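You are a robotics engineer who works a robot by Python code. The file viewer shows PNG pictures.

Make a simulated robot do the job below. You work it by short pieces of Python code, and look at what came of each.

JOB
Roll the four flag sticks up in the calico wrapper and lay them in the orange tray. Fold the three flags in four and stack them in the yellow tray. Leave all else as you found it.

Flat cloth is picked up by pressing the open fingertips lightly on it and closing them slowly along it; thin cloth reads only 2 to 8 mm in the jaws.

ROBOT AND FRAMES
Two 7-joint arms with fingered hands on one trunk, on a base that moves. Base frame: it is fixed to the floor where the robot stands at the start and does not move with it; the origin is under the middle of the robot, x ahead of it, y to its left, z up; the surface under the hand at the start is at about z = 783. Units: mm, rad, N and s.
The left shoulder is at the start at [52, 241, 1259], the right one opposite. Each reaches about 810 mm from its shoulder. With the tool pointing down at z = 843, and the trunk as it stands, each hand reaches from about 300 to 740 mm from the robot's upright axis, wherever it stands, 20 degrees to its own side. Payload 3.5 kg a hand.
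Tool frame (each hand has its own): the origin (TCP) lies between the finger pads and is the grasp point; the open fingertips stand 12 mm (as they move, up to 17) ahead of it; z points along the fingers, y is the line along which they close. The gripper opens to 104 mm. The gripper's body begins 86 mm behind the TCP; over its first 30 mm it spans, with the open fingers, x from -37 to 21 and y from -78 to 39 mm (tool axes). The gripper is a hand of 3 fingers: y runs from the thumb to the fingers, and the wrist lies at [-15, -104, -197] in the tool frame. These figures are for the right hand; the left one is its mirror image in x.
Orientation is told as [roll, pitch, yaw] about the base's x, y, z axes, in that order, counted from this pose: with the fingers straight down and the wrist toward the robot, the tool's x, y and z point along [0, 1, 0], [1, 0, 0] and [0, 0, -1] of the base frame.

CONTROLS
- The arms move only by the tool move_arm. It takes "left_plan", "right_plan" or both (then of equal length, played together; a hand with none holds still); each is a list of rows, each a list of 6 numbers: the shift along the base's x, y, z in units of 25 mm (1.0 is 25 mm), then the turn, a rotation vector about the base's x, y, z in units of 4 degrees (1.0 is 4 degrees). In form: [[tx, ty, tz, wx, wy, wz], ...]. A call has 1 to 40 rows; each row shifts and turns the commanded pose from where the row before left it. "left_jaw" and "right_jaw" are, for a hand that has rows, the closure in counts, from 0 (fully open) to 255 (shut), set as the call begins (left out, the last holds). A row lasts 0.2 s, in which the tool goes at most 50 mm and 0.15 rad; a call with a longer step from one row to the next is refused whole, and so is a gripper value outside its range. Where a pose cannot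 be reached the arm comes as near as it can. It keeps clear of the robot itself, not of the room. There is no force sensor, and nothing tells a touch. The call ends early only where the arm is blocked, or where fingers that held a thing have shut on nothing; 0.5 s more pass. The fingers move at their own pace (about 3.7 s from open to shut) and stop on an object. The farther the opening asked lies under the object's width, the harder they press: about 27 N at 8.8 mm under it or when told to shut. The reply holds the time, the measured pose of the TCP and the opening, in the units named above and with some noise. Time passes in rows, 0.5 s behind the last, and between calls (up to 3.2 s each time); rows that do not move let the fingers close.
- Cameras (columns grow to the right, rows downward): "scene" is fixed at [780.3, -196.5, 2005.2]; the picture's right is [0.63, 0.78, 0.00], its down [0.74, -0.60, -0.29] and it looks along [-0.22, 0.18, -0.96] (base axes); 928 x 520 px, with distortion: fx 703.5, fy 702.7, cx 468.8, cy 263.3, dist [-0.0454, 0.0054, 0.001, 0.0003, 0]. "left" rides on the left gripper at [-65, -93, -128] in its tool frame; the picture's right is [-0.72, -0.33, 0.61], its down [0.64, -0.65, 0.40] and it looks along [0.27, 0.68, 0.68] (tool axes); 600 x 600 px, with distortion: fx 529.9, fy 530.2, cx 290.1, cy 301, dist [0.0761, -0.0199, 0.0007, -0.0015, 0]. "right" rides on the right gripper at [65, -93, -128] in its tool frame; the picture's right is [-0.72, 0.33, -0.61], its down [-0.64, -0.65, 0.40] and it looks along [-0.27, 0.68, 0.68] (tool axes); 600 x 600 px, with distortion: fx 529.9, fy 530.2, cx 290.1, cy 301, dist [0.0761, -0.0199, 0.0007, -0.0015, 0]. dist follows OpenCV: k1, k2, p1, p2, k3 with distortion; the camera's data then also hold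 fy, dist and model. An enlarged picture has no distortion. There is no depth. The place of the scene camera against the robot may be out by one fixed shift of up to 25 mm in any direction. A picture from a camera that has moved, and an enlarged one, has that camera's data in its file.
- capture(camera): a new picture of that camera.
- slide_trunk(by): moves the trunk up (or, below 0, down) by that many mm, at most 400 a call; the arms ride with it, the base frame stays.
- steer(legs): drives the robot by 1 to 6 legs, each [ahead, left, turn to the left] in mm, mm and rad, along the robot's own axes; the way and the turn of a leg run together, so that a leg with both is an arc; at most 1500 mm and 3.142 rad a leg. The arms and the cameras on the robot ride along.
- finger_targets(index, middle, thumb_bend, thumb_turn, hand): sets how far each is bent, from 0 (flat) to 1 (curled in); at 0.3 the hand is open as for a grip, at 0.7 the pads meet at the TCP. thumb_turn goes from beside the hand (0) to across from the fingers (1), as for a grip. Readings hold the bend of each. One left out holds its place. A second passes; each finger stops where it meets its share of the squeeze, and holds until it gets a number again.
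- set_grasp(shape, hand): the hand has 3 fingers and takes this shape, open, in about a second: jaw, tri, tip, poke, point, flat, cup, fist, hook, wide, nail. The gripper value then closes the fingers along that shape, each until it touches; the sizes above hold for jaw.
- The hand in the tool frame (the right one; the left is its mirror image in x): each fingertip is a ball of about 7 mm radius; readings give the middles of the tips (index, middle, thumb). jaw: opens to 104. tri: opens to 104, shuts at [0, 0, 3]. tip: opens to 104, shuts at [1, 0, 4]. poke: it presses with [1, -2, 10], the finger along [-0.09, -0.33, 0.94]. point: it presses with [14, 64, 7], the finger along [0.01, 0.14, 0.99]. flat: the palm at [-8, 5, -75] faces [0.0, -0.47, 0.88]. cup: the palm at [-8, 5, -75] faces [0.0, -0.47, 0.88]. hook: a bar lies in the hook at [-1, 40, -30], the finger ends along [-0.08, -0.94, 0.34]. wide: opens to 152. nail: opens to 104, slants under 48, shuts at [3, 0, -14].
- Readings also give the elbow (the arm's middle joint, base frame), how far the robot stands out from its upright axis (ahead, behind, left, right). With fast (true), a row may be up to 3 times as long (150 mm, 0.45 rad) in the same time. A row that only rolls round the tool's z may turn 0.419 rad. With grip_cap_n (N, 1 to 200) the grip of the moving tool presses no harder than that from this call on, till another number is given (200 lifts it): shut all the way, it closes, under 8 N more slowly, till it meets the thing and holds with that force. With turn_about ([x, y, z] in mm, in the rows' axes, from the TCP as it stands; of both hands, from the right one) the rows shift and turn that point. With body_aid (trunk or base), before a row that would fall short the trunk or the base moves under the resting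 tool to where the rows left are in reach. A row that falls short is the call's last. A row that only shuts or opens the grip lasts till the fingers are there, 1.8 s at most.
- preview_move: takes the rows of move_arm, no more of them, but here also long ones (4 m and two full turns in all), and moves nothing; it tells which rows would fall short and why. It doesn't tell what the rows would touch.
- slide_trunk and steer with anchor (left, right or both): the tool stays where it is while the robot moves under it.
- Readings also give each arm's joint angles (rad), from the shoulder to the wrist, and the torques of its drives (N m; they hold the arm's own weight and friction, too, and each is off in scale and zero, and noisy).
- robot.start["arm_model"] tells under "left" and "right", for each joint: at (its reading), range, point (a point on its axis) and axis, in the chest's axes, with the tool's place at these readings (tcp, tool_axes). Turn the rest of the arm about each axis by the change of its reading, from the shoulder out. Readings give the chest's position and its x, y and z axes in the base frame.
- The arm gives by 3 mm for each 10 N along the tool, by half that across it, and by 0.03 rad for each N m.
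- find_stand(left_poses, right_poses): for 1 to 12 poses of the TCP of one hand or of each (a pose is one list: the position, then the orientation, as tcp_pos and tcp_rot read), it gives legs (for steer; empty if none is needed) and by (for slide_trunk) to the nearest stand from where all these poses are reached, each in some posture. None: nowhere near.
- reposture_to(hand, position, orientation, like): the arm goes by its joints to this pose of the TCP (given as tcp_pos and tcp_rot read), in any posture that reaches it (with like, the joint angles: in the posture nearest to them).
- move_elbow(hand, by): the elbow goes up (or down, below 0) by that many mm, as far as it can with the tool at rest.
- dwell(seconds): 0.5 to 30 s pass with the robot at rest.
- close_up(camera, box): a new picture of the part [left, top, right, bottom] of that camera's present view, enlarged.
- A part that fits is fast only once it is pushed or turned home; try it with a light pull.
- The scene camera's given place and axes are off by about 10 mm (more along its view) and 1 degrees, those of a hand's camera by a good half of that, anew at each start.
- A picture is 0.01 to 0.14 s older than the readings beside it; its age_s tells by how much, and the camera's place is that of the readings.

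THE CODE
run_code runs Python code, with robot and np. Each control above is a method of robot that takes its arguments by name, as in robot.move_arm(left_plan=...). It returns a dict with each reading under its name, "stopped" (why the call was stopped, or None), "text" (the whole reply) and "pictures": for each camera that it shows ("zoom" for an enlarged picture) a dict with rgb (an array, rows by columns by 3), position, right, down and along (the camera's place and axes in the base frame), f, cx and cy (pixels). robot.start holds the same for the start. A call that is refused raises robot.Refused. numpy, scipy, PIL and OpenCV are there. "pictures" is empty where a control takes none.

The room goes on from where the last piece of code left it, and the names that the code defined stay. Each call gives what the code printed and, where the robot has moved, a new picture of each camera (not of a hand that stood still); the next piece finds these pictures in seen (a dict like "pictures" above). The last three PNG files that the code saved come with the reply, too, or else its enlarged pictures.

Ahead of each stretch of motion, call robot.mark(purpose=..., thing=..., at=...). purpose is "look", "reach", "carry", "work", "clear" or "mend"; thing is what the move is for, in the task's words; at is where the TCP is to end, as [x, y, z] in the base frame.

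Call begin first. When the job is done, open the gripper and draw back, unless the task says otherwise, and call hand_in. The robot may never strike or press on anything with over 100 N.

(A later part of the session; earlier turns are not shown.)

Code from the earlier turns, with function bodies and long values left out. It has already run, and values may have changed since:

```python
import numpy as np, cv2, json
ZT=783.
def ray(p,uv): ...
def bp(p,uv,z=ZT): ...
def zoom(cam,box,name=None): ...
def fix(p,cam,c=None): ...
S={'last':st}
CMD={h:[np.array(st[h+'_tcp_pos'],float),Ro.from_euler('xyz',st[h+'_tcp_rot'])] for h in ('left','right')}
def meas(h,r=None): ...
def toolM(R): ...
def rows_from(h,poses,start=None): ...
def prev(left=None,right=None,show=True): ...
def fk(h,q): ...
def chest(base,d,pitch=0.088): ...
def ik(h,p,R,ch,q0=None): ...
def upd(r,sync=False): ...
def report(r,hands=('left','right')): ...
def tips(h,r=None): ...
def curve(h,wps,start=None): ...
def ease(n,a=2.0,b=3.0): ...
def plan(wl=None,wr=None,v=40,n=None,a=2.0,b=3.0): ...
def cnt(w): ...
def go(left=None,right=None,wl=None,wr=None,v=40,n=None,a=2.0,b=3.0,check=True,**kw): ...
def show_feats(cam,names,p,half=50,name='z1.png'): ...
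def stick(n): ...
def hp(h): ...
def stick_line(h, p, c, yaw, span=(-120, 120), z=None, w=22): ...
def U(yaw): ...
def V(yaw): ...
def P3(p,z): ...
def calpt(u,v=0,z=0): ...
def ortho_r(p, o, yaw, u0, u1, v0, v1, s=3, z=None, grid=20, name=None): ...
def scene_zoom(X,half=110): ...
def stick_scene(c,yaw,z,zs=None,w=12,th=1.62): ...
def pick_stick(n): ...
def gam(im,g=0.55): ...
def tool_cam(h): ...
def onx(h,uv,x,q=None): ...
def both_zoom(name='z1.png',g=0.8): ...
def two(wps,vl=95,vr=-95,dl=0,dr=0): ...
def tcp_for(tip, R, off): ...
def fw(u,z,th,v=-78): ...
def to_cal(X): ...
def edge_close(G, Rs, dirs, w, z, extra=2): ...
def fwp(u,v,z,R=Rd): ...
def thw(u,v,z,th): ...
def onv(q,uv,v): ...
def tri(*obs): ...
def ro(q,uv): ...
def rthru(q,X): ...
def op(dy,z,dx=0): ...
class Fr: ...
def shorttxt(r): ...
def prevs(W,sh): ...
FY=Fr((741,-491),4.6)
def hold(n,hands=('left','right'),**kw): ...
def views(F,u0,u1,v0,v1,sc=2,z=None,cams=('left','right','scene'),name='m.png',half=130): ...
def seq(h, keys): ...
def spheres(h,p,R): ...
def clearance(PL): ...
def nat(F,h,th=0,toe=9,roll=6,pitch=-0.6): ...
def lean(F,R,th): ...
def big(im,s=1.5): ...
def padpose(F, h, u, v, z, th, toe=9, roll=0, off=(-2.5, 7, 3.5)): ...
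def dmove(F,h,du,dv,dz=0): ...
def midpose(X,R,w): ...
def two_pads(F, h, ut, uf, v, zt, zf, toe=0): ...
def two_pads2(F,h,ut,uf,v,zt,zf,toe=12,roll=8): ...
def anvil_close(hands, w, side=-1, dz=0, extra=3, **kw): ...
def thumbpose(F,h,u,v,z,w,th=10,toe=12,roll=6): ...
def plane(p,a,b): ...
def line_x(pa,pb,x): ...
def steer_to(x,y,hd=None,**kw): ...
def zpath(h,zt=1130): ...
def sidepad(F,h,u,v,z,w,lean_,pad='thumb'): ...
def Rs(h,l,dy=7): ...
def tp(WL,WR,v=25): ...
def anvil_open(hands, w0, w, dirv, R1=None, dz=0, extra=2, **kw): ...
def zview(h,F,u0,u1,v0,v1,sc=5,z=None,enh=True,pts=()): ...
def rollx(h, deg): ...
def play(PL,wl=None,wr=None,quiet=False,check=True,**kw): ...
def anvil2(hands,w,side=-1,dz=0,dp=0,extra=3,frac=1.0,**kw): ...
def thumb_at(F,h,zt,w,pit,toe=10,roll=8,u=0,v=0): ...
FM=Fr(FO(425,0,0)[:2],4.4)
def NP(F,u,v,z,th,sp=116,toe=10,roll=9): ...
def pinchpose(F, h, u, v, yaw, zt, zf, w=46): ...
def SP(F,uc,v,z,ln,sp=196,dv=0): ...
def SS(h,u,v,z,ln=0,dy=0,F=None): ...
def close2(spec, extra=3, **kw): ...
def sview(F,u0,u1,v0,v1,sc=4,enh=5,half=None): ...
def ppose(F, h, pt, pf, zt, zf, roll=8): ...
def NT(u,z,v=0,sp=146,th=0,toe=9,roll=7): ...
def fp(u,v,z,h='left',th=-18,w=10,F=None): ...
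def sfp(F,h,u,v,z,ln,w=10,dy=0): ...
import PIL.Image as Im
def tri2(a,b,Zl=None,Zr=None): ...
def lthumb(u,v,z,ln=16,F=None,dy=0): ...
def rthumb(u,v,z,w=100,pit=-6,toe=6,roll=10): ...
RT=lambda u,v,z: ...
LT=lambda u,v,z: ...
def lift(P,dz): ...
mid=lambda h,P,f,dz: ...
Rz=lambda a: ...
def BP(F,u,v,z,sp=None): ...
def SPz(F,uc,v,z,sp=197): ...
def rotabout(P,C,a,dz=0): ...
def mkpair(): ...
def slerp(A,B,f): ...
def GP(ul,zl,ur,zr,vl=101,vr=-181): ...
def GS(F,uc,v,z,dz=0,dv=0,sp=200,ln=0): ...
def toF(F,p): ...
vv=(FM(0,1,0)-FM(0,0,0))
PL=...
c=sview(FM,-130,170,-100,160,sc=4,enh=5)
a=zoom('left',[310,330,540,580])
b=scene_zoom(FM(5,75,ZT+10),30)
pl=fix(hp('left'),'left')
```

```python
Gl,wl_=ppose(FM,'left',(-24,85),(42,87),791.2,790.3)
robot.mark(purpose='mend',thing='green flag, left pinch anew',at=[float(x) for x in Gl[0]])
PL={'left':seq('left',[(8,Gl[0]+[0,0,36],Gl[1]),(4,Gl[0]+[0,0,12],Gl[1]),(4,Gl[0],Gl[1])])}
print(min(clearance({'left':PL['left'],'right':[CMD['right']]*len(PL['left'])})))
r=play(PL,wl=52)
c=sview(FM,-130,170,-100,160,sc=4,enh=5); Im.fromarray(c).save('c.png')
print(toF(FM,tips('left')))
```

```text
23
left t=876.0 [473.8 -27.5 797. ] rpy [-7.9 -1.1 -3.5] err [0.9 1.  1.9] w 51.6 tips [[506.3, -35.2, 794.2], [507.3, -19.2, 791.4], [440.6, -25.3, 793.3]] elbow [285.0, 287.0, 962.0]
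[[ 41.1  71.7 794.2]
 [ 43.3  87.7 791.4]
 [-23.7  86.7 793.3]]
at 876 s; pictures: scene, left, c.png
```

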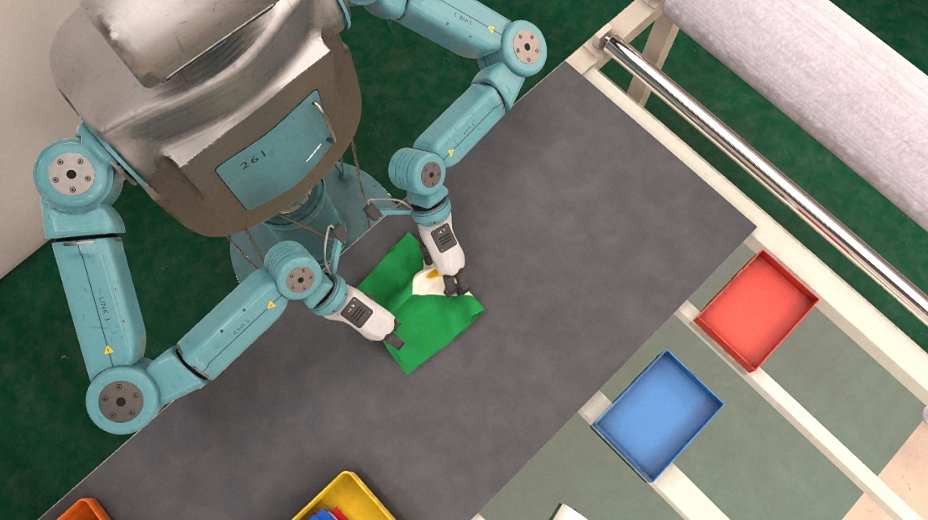

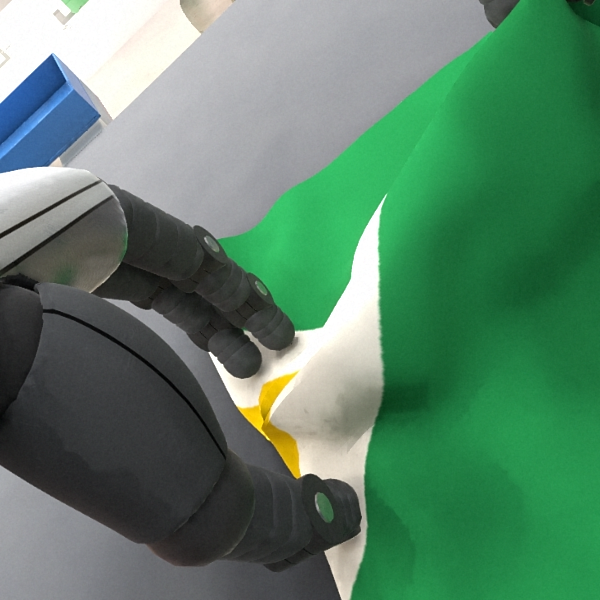

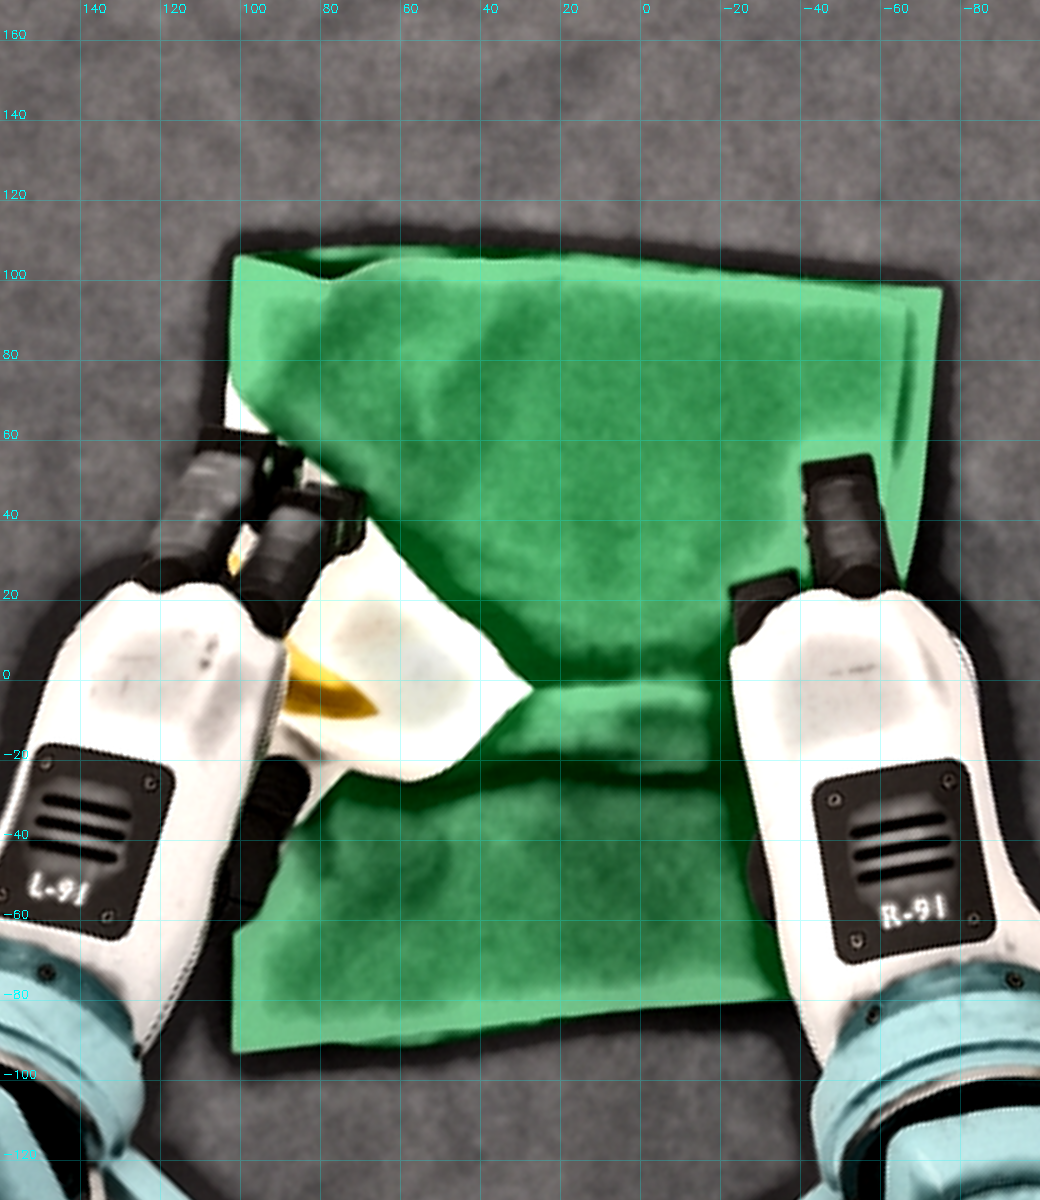

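```python
r=close2({'left':(52,0,-0.2,0,0)},grip_cap_n=15)
c=sview(FM,-130,170,-100,160,sc=4,enh=5); Im.fromarray(c).save('c.png')
a=zoom('left',[230,300,470,540]); Im.fromarray(a['rgb']).save('a.png')
print(toF(FM,tips('left')))
```

```text
left t=881.8 [472.7 -28.8 797.4] rpy [-8.1 -0.9 -3.6] err [-0.2 -0.3  2.5] w 0.0 tips [[473.6, -33.4, 794.2], [476.2, -18.2, 793.5], [457.7, -26.9, 794.6]] elbow [285.0, 286.0, 962.0]
[[  8.6  76.1 794.2]
 [ 12.4  91.  793.5]
 [ -6.7  83.8 794.6]]
at 882 s; pictures: scene, left, c.png, a.png
```

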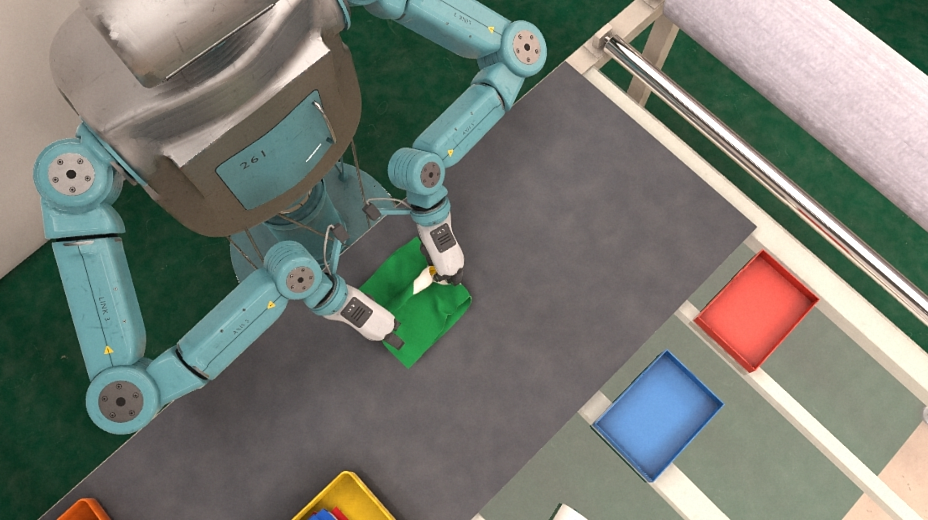

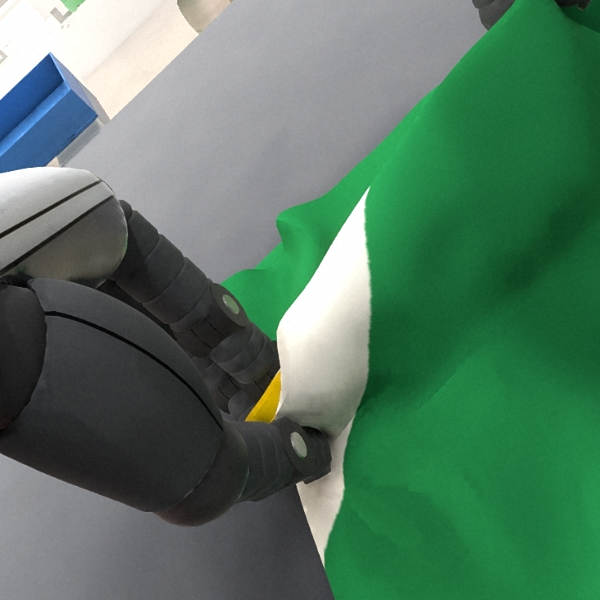

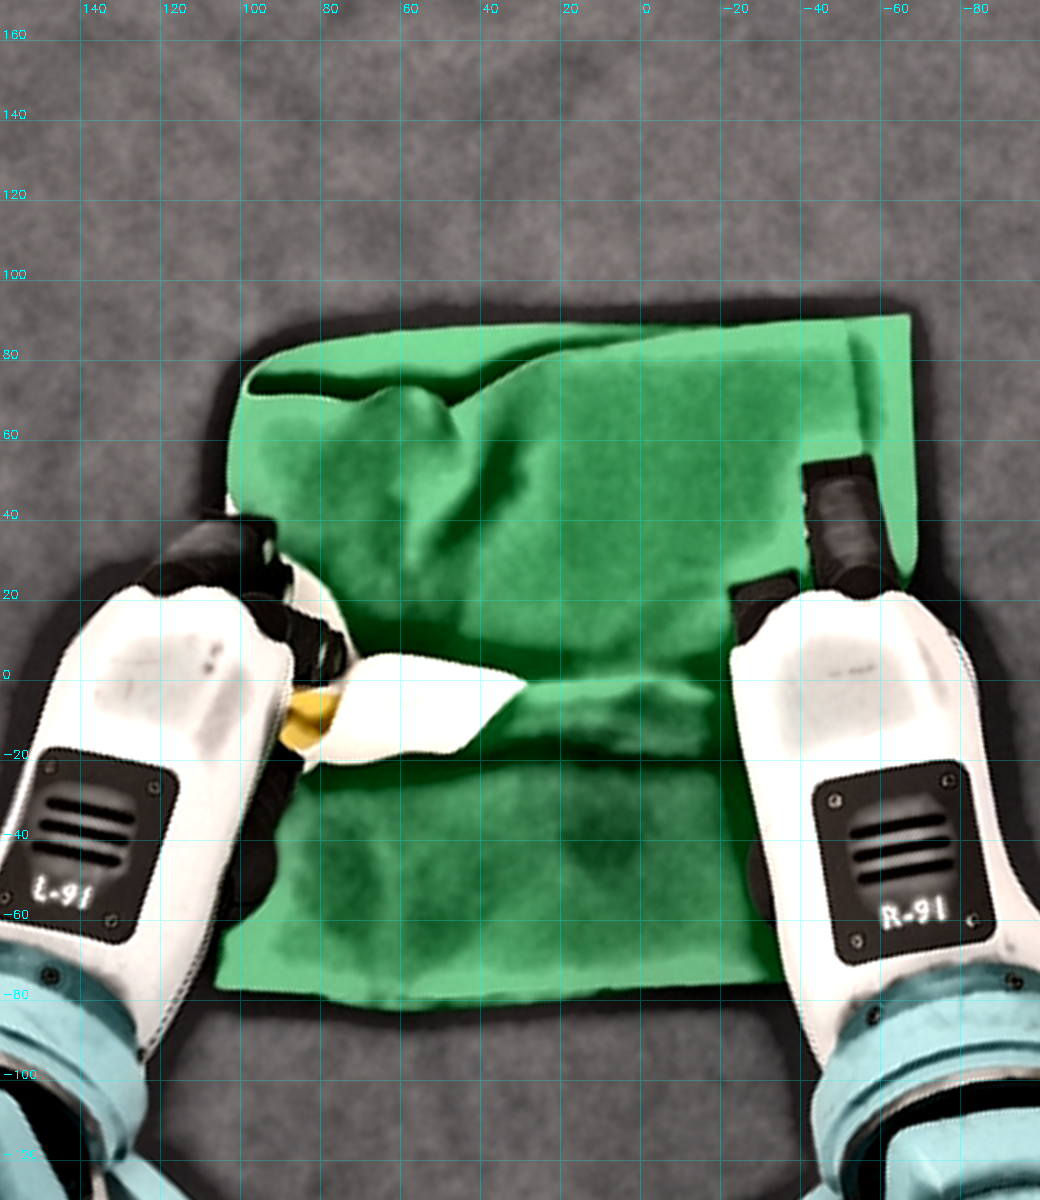

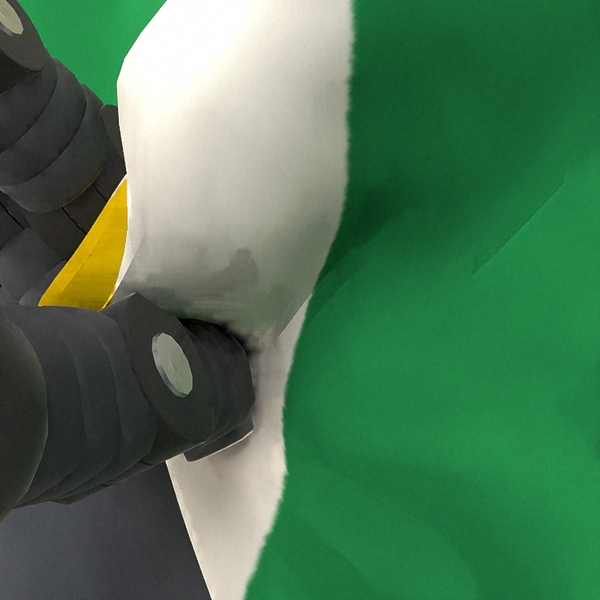

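```python
uu=(FM(1,0,0)-FM(0,0,0))
pL,RL=CMD['left']; pR,RR=CMD['right']
robot.mark(purpose='work',thing='green flag, second fold',at=[float(x) for x in pR+[0,0,22]])
PL={'left':seq('left',[(2,pL+[0,0,4],RL),(2,pL+[0,0,7],RL),(3,pL+uu*5+vv*3+[0,0,28],RL),(3,pL+uu*12+vv*9+[0,0,54],RL)]),
    'right':seq('right',[(6,pR,RR),(4,pR+[0,0,22],RR)])}
r=play(PL)
c=sview(FM,-130,170,-100,160,sc=4,enh=5); Im.fromarray(c).save('c.png')
print(toF(FM,tips('left')),toF(FM,tips('right')))
```

```text
left t=884.2 [484.4 -17.9 850. ] rpy [-7.9 -0.9 -3.5] err [0.2 0.7 1.1] w 0.0 tips [[485.3, -22.4, 846.8], [487.9, -7.3, 846.1], [471.0, -16.6, 847.3]] elbow [302.0, 294.0, 987.0]
right t=884.2 [ 493.5 -156.3  868.4] rpy [ 8.2 -0.6 11.8] err [-1.4  1.1  0.4] w 3.6 tips [[500.4, -147.0, 865.0], [514.4, -161.4, 865.6], [491.8, -158.0, 866.8]] elbow [403.0, -499.0, 1035.0]
[[ 21.1  86.1 846.8]
 [ 24.9 101.  846.1]
 [  7.3  93.  847.3]] [[ 26.6 -39.3 865. ]
 [ 39.5 -54.7 865.6]
 [ 17.2 -49.5 866.8]]
at 884 s; pictures: scene, right, left, c.png
```

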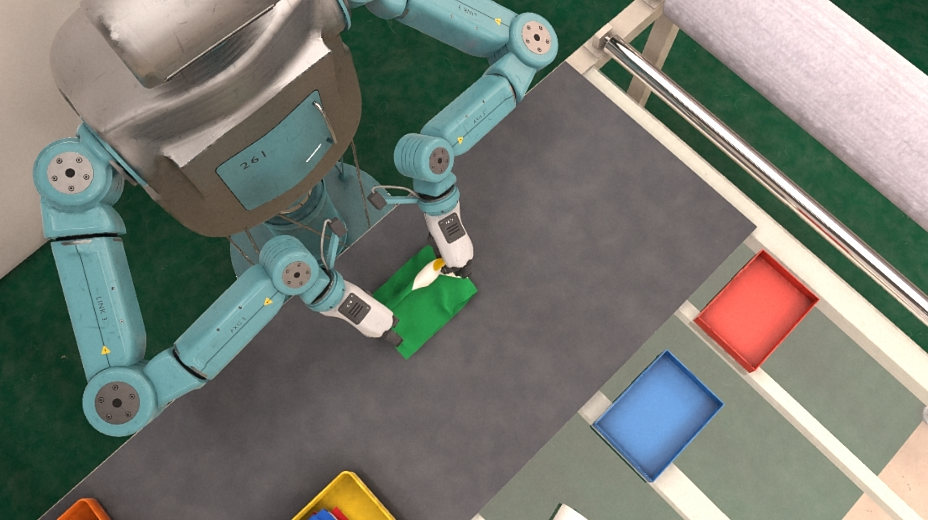

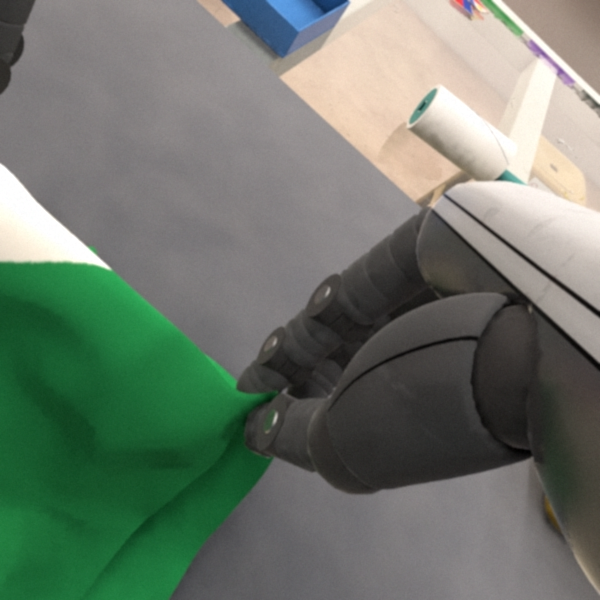

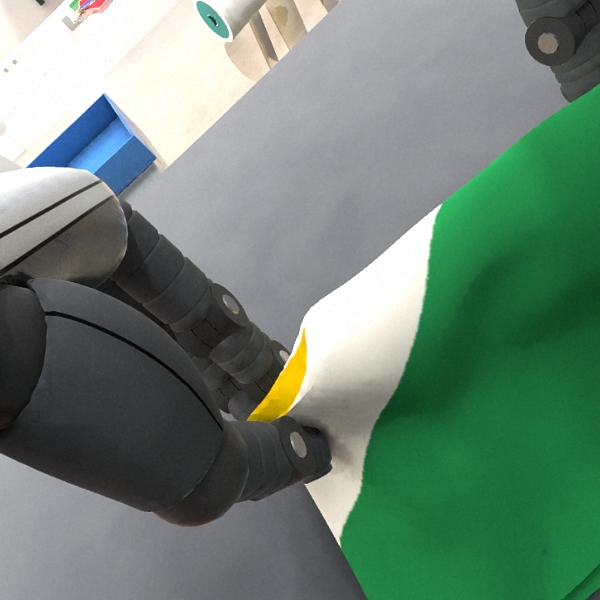

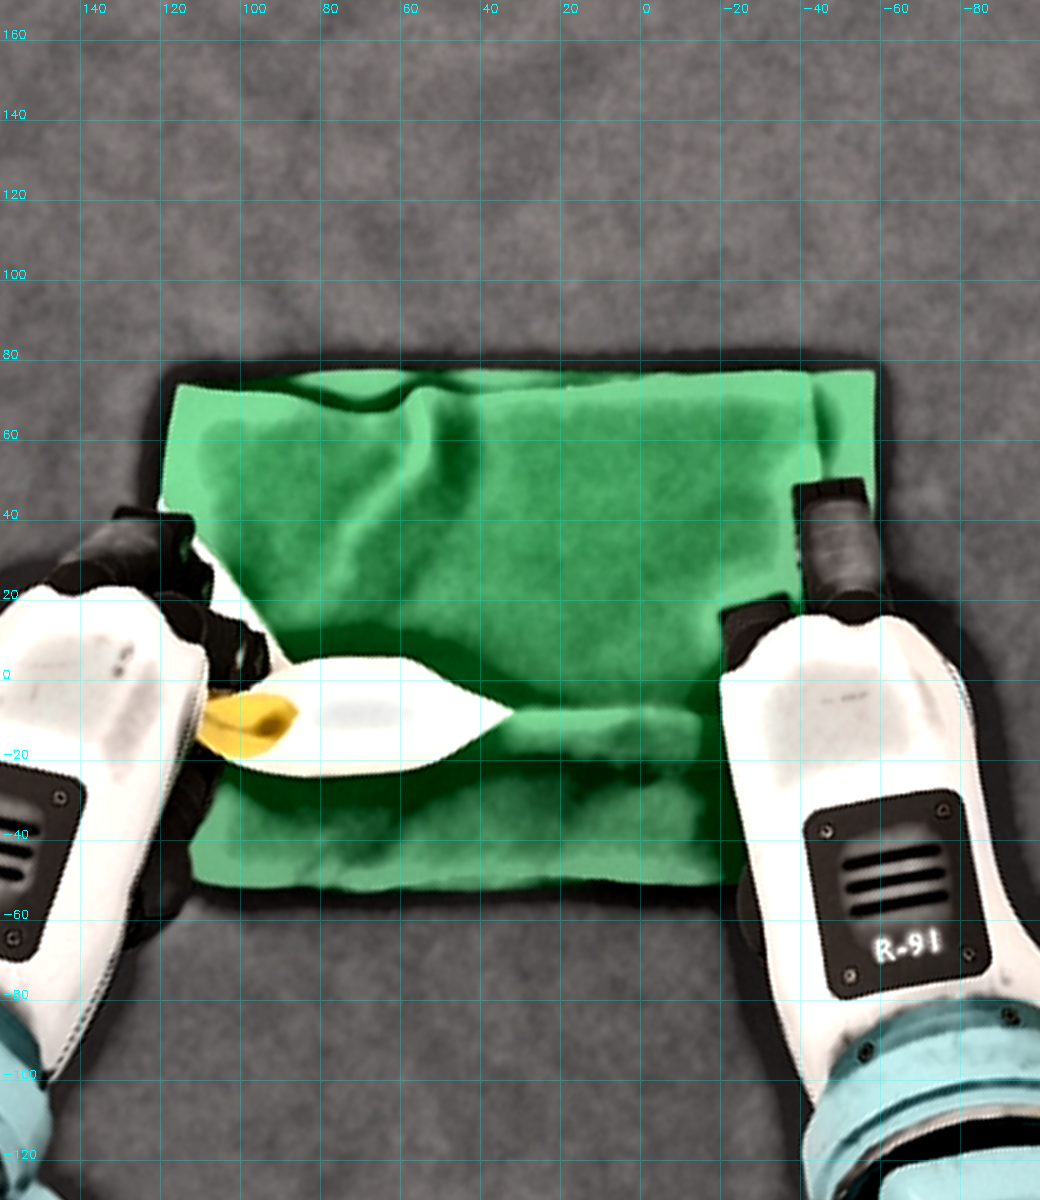

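```python
PT=mkpair()
W=[PT(FM,22,15,905),PT(FM,60,-20,955)]
PL,n,t,mc=tp([w[0] for w in W],[w[1] for w in W],v=20); print(n,t,mc)
robot.mark(purpose='carry',thing='green flag to the yellow tray',at=[float(x) for x in W[-1][1][0]])
if t=='OK':
    r=play(PL)
    a=scene_zoom(FM(60,-20,900),75); Im.fromarray(a['rgb']).save('a.png')
    print(toF(FM,tips('left')),toF(FM,tips('right')))
```

```text
yaw 8.4 spacing 141.9
9 OK 31
left t=886.4 [532.7 -56.5 946.7] rpy [-7.9 -0.9 -7.4] err [0.5 0.5 1.3] w 0.0 tips [[533.3, -61.1, 943.5], [536.9, -46.2, 942.8], [519.4, -54.3, 944.0]] elbow [362.0, 250.0, 1037.0]
right t=886.4 [ 530.6 -194.8  964.5] rpy [ 8.3 -0.7  8. ] err [-1.   0.9 -0.1] w 3.6 tips [[538.1, -186.0, 961.2], [551.1, -201.3, 961.8], [529.0, -197.2, 962.4]] elbow [405.0, -523.0, 1087.0]
[[ 66.   43.9 943.5]
 [ 70.7  58.5 942.8]
 [ 52.7  51.7 944. ]] [[ 61.2 -81.  961.2]
 [ 73.  -97.3 961.8]
 [ 51.3 -91.5 962.4]]
at 887 s; pictures: scene, right, left, a.png
```

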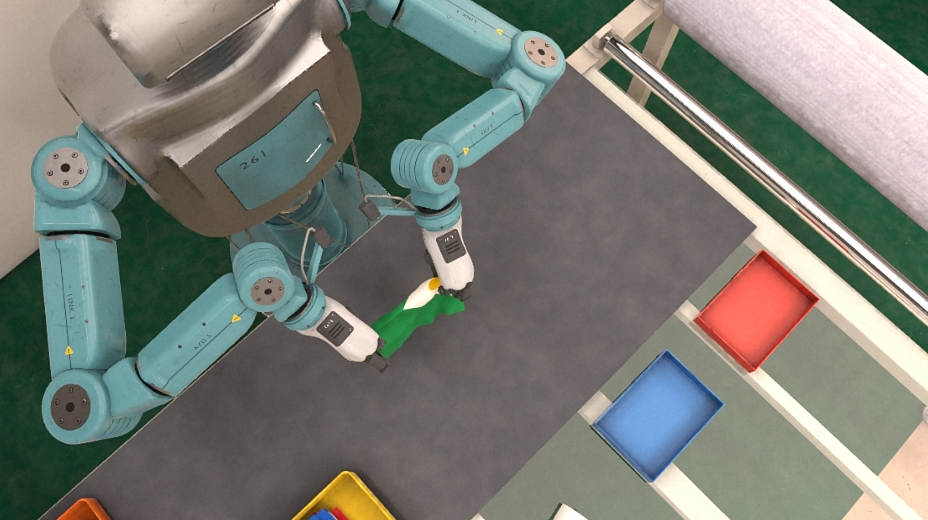

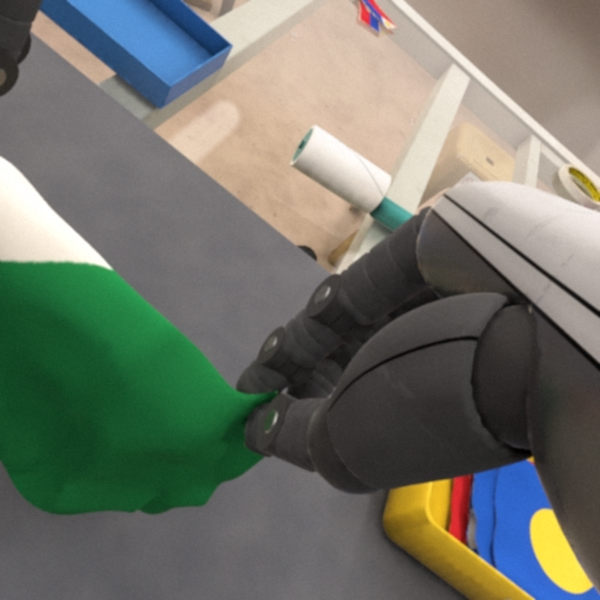

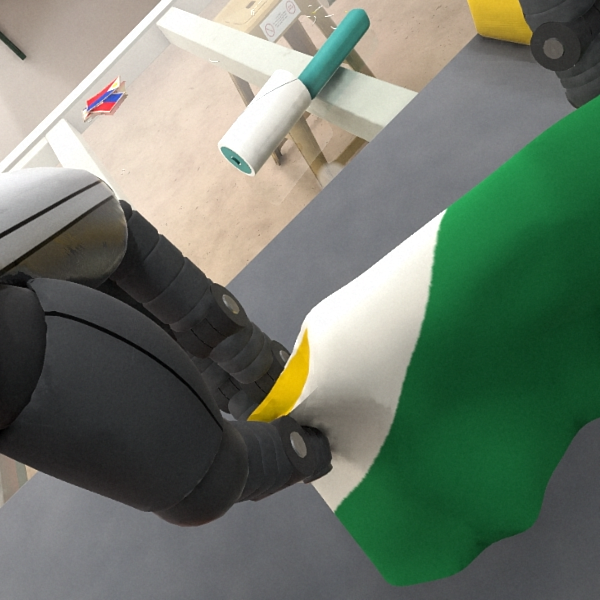

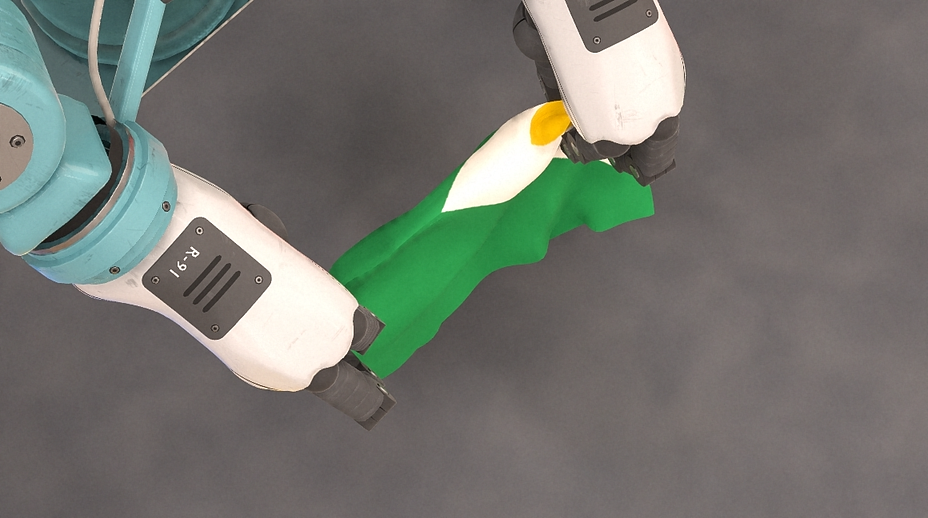

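```python
robot.mark(purpose='carry',thing='green flag to the yellow tray',at=[562.0,-556.0,964.0])
r=steer_to(75.5,-497,0.073)
print(toF(FY,tips('left')),toF(FY,tips('right')))
```

```text
leg [   4.52 -362.43   -0.  ] -> [76.5, -497.1, 0.069] None
left t=889.2 [ 564.2 -417.8  946.6] rpy [-8.  -1.  -7.6] err [0. 0. 0.] w 0.0 tips [[564.7, -422.4, 943.4], [568.5, -407.5, 942.7], [550.9, -415.6, 943.9]] elbow [394.0, -111.0, 1036.0]
right t=889.2 [ 561.4 -556.2  964.3] rpy [ 8.2 -0.7  7.8] err [0. 0. 0.] w 3.6 tips [[568.9, -547.4, 961.0], [581.9, -562.8, 961.6], [559.8, -558.6, 962.3]] elbow [435.0, -884.0, 1087.0]
[[-170.2   82.5  943.4]
 [-165.3   97.   942.7]
 [-183.4   90.4  943.9]] [[-176.1  -42.4  961. ]
 [-164.3  -58.8  961.6]
 [-186.   -52.8  962.3]]
at 889 s; pictures: scene, right, left
```

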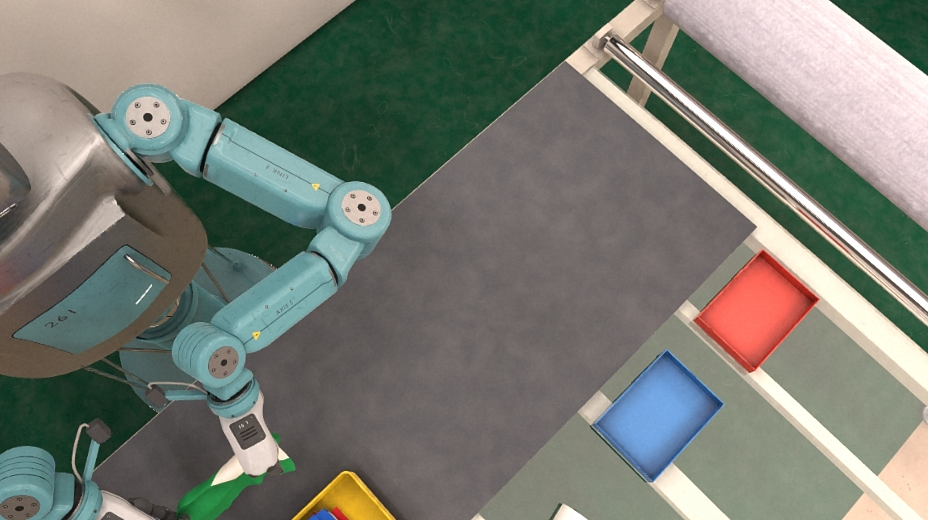

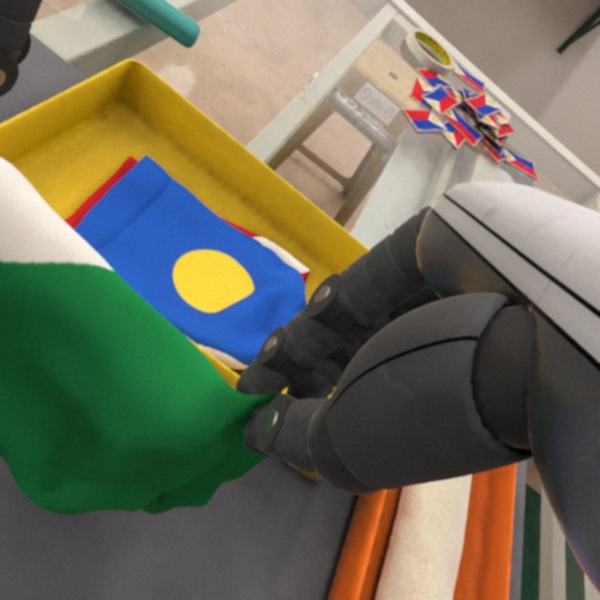

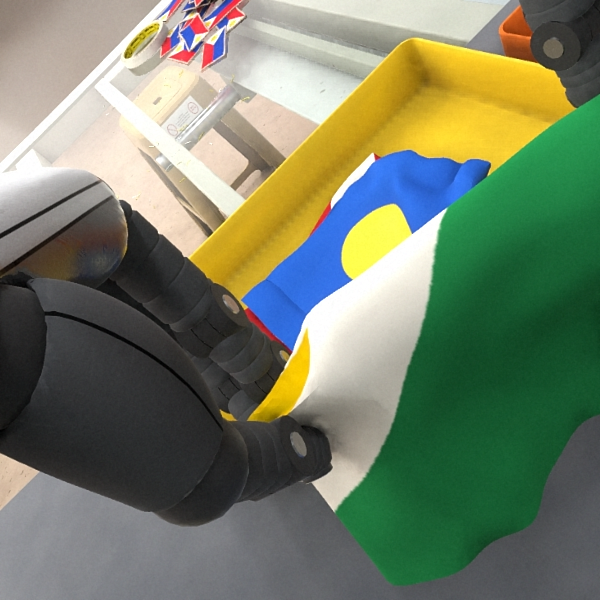

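```python
a=zview('right',FY,-110,120,-170,170,sc=3,z=803,enh=False); Im.fromarray(a).save('a.png')
b=zview('left',FY,-110,120,-170,170,sc=3,z=803,enh=False); Im.fromarray(b).save('b.png')
c=scene_zoom(FY(-175,30,900),50); Im.fromarray(c['rgb']).save('c.png')
pl=fix(hp('left'),'left'); pr=fix(hp('right'),'right')
for px in [(392,585),(340,520),(455,575),(533,528),(560,455)]:
    print('L',px,[toF(FY,bp(pl,[px],z))[0].tolist() for z in (845,860,875)])
for px in [(207,502),(150,513),(50,512),(0,460),(222,478)]:
    print('R',px,[toF(FY,bp(pr,[px],z))[0].tolist() for z in (845,860,875)])
```

```text
L (392, 585) [[-192.2, 116.3, 845.0], [-197.3, 112.7, 860.0], [-202.5, 109.2, 875.0]]
L (340, 520) [[-156.9, 119.2, 845.0], [-164.2, 115.4, 860.0], [-171.6, 111.6, 875.0]]
L (455, 575) [[-205.8, 93.2, 845.0], [-210.0, 91.1, 860.0], [-214.3, 89.0, 875.0]]
L (533, 528) [[-212.9, 58.3, 845.0], [-216.7, 58.4, 860.0], [-220.5, 58.5, 875.0]]
L (560, 455) [[-201.4, 30.1, 845.0], [-206.0, 31.9, 860.0], [-210.6, 33.8, 875.0]]
R (207, 502) [[-167.5, -74.8, 845.0], [-173.9, -71.1, 860.0], [-180.4, -67.4, 875.0]]
R (150, 513) [[-186.9, -53.0, 845.0], [-192.3, -50.6, 860.0], [-197.6, -48.1, 875.0]]
R (50, 512) [[-209.0, -15.8, 845.0], [-213.1, -15.5, 860.0], [-217.2, -15.2, 875.0]]
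R (0, 460) [[-202.9, 14.4, 845.0], [-207.3, 13.0, 860.0], [-211.8, 11.6, 875.0]]
R (222, 478) [[-152.8, -75.8, 845.0], [-160.1, -72.0, 860.0], [-167.4, -68.3, 875.0]]
at 890 s; pictures: a.png, b.png, c.png
```

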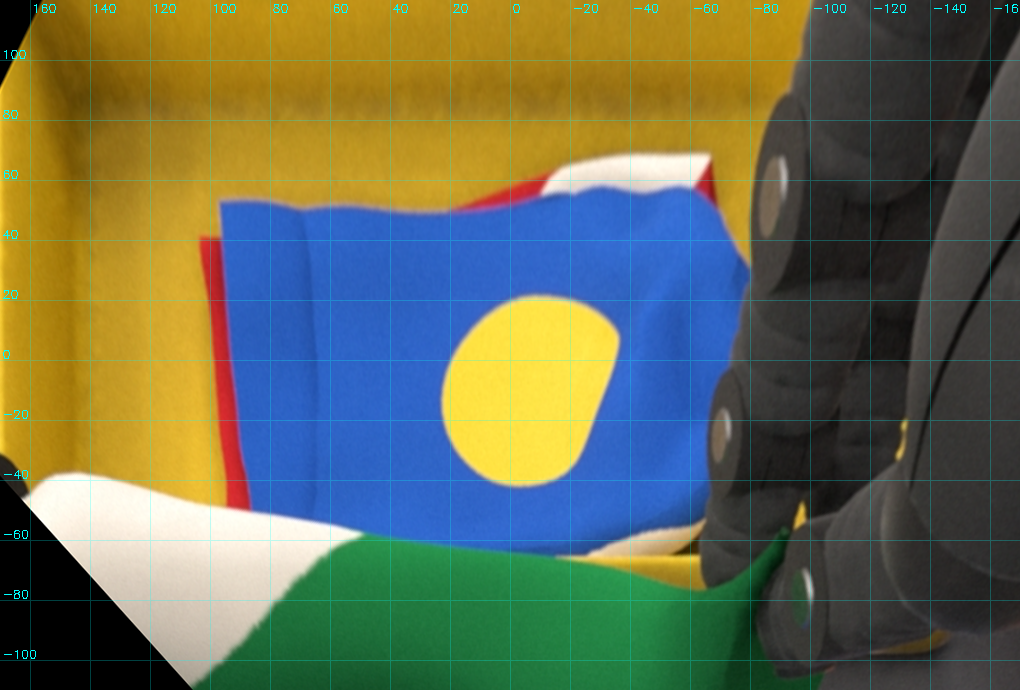

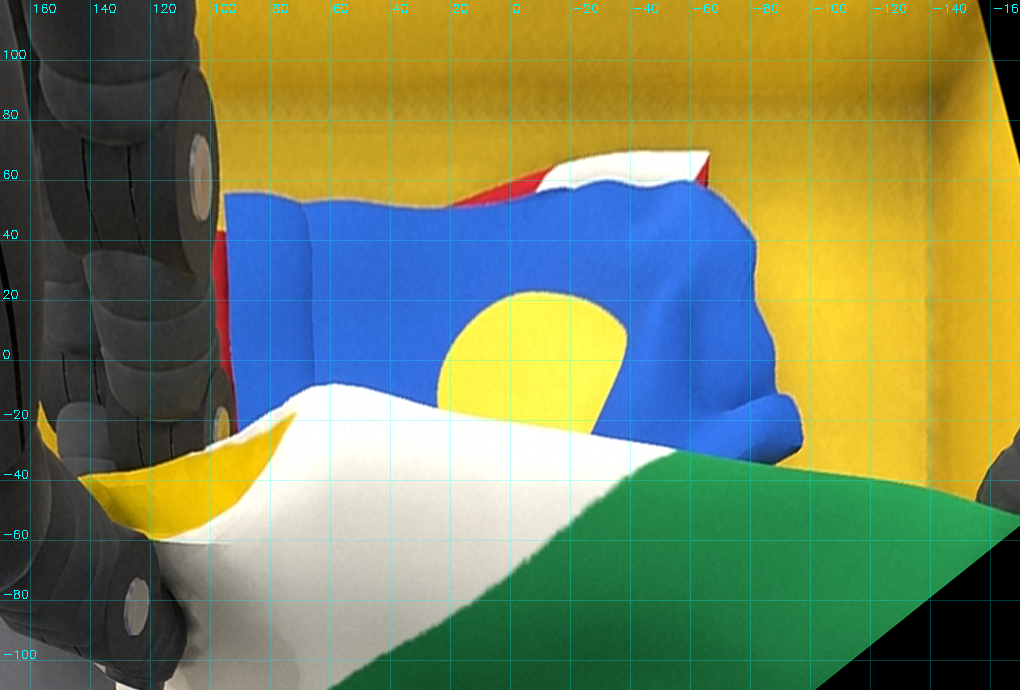

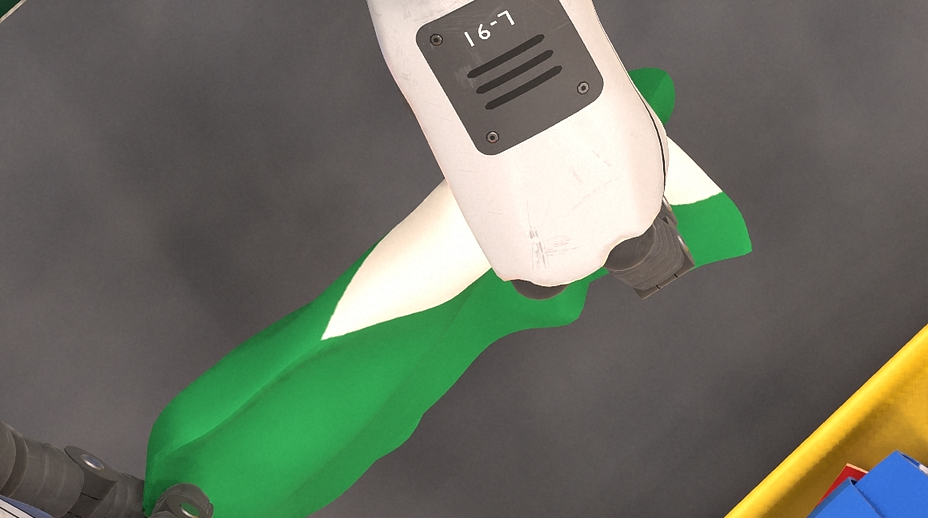

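```python
sc_=scene_zoom(FY(-175,30,900),50)
def inter(p1,a,p2,b):
    o1=np.array(p1['position'],float); d1=ray(p1,[a])[0]; o2=np.array(p2['position'],float); d2=ray(p2,[b])[0]
    A=np.c_[d1,-d2]; t=np.linalg.lstsq(A,o2-o1,rcond=None)[0]; x1=o1+t[0]*d1; x2=o2+t[1]*d2
    return toF(FY,(x1+x2)/2)[0].tolist(),round(np.linalg.norm(x1-x2),1)
print('near-left',inter(pl,(392,585),sc_,(645,70)),inter(pl,(392,585),sc_,(665,72)))
print('white tip',inter(pl,(446,209),sc_,(322,339)),inter(pr,(111,268),sc_,(322,339)),inter(pl,(446,209),pr,(111,268)))
for px in [(751,251),(724,194),(580,318),(490,328),(420,420),(310,500)]:
    print(px,[toF(FY,bp(sc_,[px],z))[0].tolist() for z in (850,865,880,900)])
a=zoom('right',[0,380,300,600]); Im.fromarray(gam(a['rgb'],0.6)).save('a.png')
b=zoom('left',[300,380,600,600]); Im.fromarray(gam(b['rgb'],0.6)).save('b.png')
```

```text
near-left ([-202.6, 110.0, 874.2], np.float64(1.5)) ([-199.7, 112.4, 865.2], np.float64(2.1))
white tip ([-184.3, 17.9, 979.5], np.float64(0.6)) ([-184.8, 16.4, 975.8], np.float64(1.7)) ([-182.6, 16.1, 975.7], np.float64(2.6))
(751, 251) [[-143.3, 95.7, 850.0], [-140.7, 98.3, 865.0], [-138.0, 100.8, 880.0], [-134.5, 104.2, 900.0]]
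(724, 194) [[-162.3, 100.6, 850.0], [-159.4, 103.1, 865.0], [-156.5, 105.5, 880.0], [-152.7, 108.8, 900.0]]
(580, 318) [[-164.7, 44.9, 850.0], [-161.7, 48.1, 865.0], [-158.8, 51.3, 880.0], [-154.9, 55.6, 900.0]]
(490, 328) [[-181.7, 23.0, 850.0], [-178.5, 26.5, 865.0], [-175.4, 29.9, 880.0], [-171.2, 34.6, 900.0]]
(420, 420) [[-175.4, -9.4, 850.0], [-172.4, -5.4, 865.0], [-169.3, -1.5, 880.0], [-165.2, 3.7, 900.0]]
(310, 500) [[-180.5, -47.9, 850.0], [-177.3, -43.5, 865.0], [-174.2, -39.0, 880.0], [-170.1, -33.1, 900.0]]
at 890 s; pictures: a.png, b.png
```

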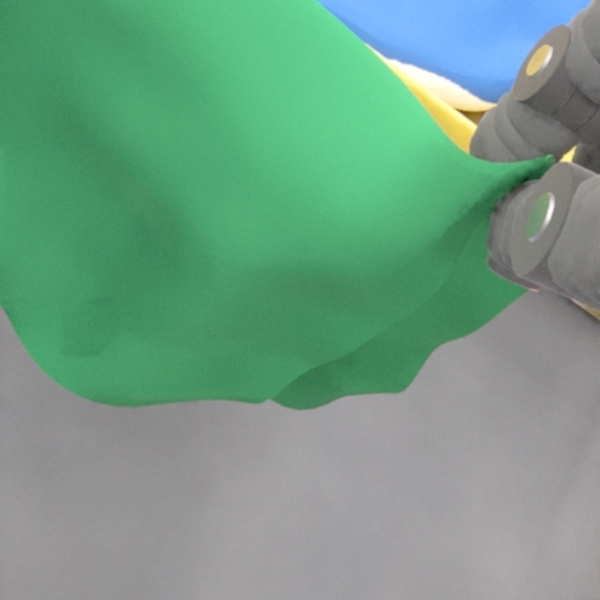

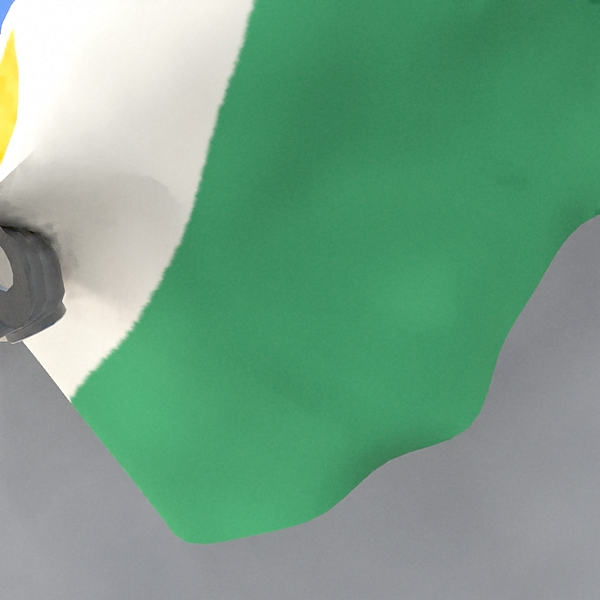

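```python
brel={}
for h in ('left','right'):
    ball=tips(h)[[0,2]].mean(0); p,R=meas(h,S['last']); brel[h]=CMD[h][1].inv().apply(ball-p)
def PH(h,u,v,z,th,dy=0):
    R=PT(FY,0,0,0,th,dy)[0 if h=='left' else 1][1]
    return (FY(u,v,z)-R.apply(brel[h]),R)
vL,vR=72,-64
def PP(uL,zL,tL,uR,zR,tR,dy=0): return PH('left',uL,vL,zL,tL,dy),PH('right',uR,vR,zR,tR,dy)
WA=[PP(-40,940,8,-42,965,8),PP(70,918,16,68,947,16),PP(88,896,20,86,926,20),PP(84,871,20,82,901,20)]
WB=[PP(62,868,19,58,897,18),PP(35,858,16,24,882,14)]
WC=[PP(5,840,14,-15,855,7,-3),PP(-15,824,12,-40,832,0,-5),PP(-20,815,12,-47,820,-3,-5)]
for W in (WA,WA+WB+WC):
    print(tp([w[0] for w in W],[w[1] for w in W],v=22)[1:])
PL,n,t,mc=tp([w[0] for w in WA],[w[1] for w in WA],v=22)
if t=='OK' and mc>10:
    robot.mark(purpose='carry',thing='green flag onto the stack in the yellow tray',at=[float(x) for x in WC[-1][1][0]])
    r=play(PL)
    print(toF(FY,tips('left')),toF(FY,tips('right')))
```

```text
(17, 'OK', 31)
(25, 'OK', 29)
left t=894.0 [ 823.3 -413.1  876.3] rpy [ -3.6 -20.5  -8.2] err [-0.6 -1.7  0.3] w 0.0 tips [[824.9, -417.6, 873.4], [828.5, -402.7, 874.4], [811.7, -410.8, 869.3]] elbow [425.0, -214.0, 1028.0]
right t=894.0 [ 823.9 -552.3  902.1] rpy [  7.  -20.5   8.5] err [-0.3 -0.8 -0.3] w 3.6 tips [[832.0, -543.4, 901.7], [844.2, -558.7, 906.3], [823.1, -554.6, 899.6]] elbow [460.0, -805.0, 1050.0]
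[[ 89.6  66.4 873.4]
 [ 94.3  81.  874.4]
 [ 76.9  74.3 869.3]] [[ 86.5 -59.5 901.7]
 [ 97.4 -75.8 906.3]
 [ 76.8 -70.  899.6]]
at 894 s; pictures: scene, right, left
```

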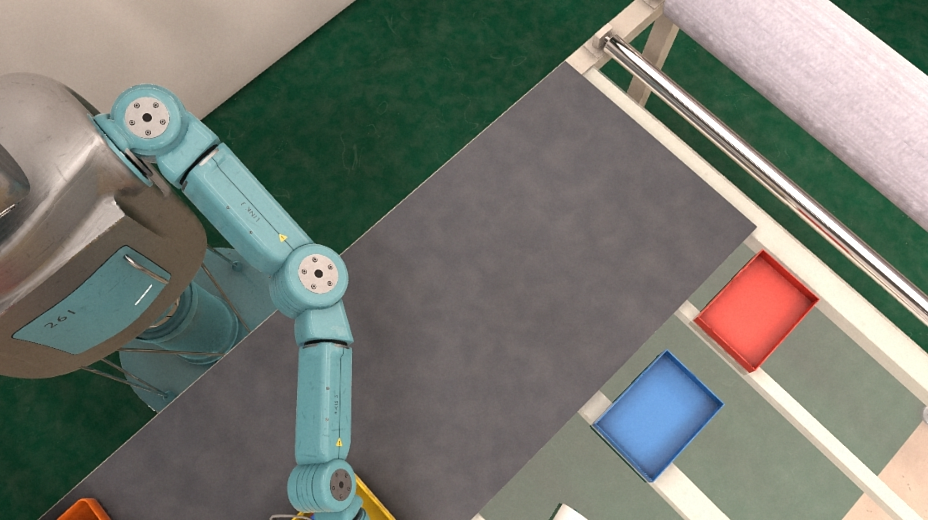

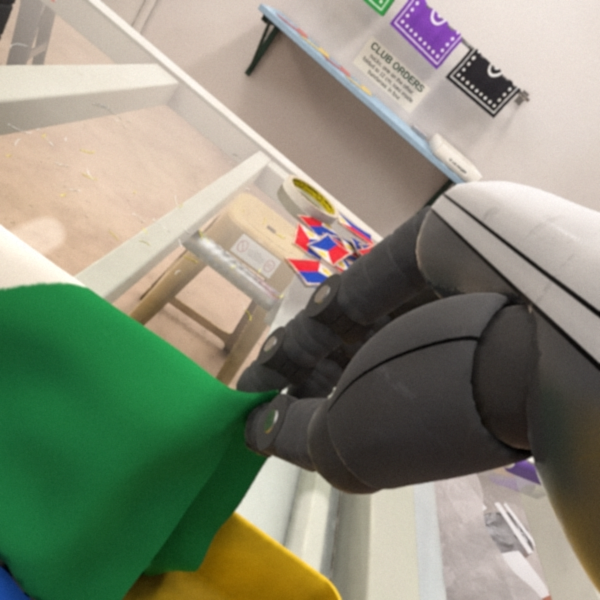

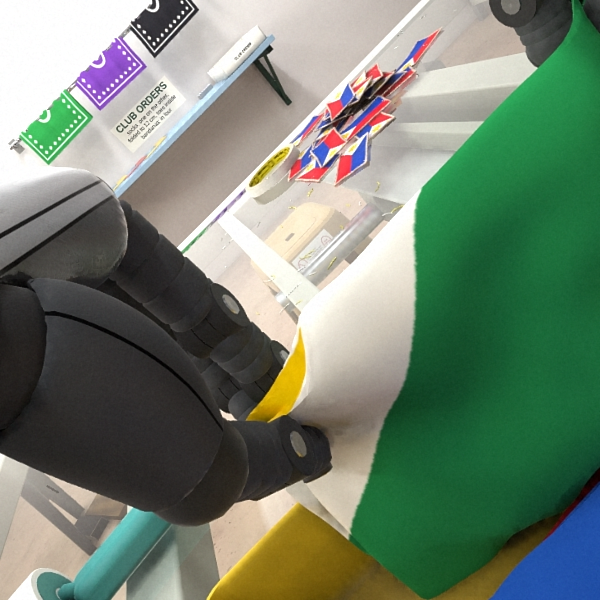

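```python
a=zoom('right',[0,440,260,600]); Im.fromarray(gam(a['rgb'],0.6)).save('a.png')
b=zoom('left',[330,420,600,600]); Im.fromarray(gam(b['rgb'],0.6)).save('b.png')
pl=fix(hp('left'),'left'); pr=fix(hp('right'),'right')
for px in [(428,598),(480,570),(520,530),(560,513),(598,478)]:
    print('L',px,[toF(FY,bp(pl,[px],z))[0].tolist() for z in (790,800,810)])
for px in [(197,571),(145,571),(125,597),(30,597),(0,562)]:
    print('R',px,[toF(FY,bp(pr,[px],z))[0].tolist() for z in (790,800,810)])
```

```text
L (428, 598) [[75.4, 87.3, 790.0], [68.1, 84.8, 800.0], [60.8, 82.4, 810.0]]
L (480, 570) [[69.4, 66.5, 790.0], [62.4, 65.2, 800.0], [55.5, 64.0, 810.0]]
L (520, 530) [[69.6, 47.0, 790.0], [62.7, 46.9, 800.0], [55.7, 46.7, 810.0]]
L (560, 513) [[64.4, 33.5, 790.0], [57.7, 34.1, 800.0], [51.0, 34.7, 810.0]]
L (598, 478) [[64.2, 16.4, 790.0], [57.5, 17.9, 800.0], [50.8, 19.5, 810.0]]
R (197, 571) [[104.6, -100.8, 790.0], [96.8, -97.3, 800.0], [89.0, -93.9, 810.0]]
R (145, 571) [[90.7, -78.9, 790.0], [83.6, -76.5, 800.0], [76.4, -74.0, 810.0]]
R (125, 597) [[77.2, -76.2, 790.0], [70.7, -73.9, 800.0], [64.2, -71.6, 810.0]]
R (30, 597) [[58.7, -44.8, 790.0], [53.1, -44.0, 800.0], [47.5, -43.2, 810.0]]
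R (0, 562) [[63.0, -28.6, 790.0], [57.2, -28.5, 800.0], [51.4, -28.5, 810.0]]
at 894 s; pictures: a.png, b.png
```

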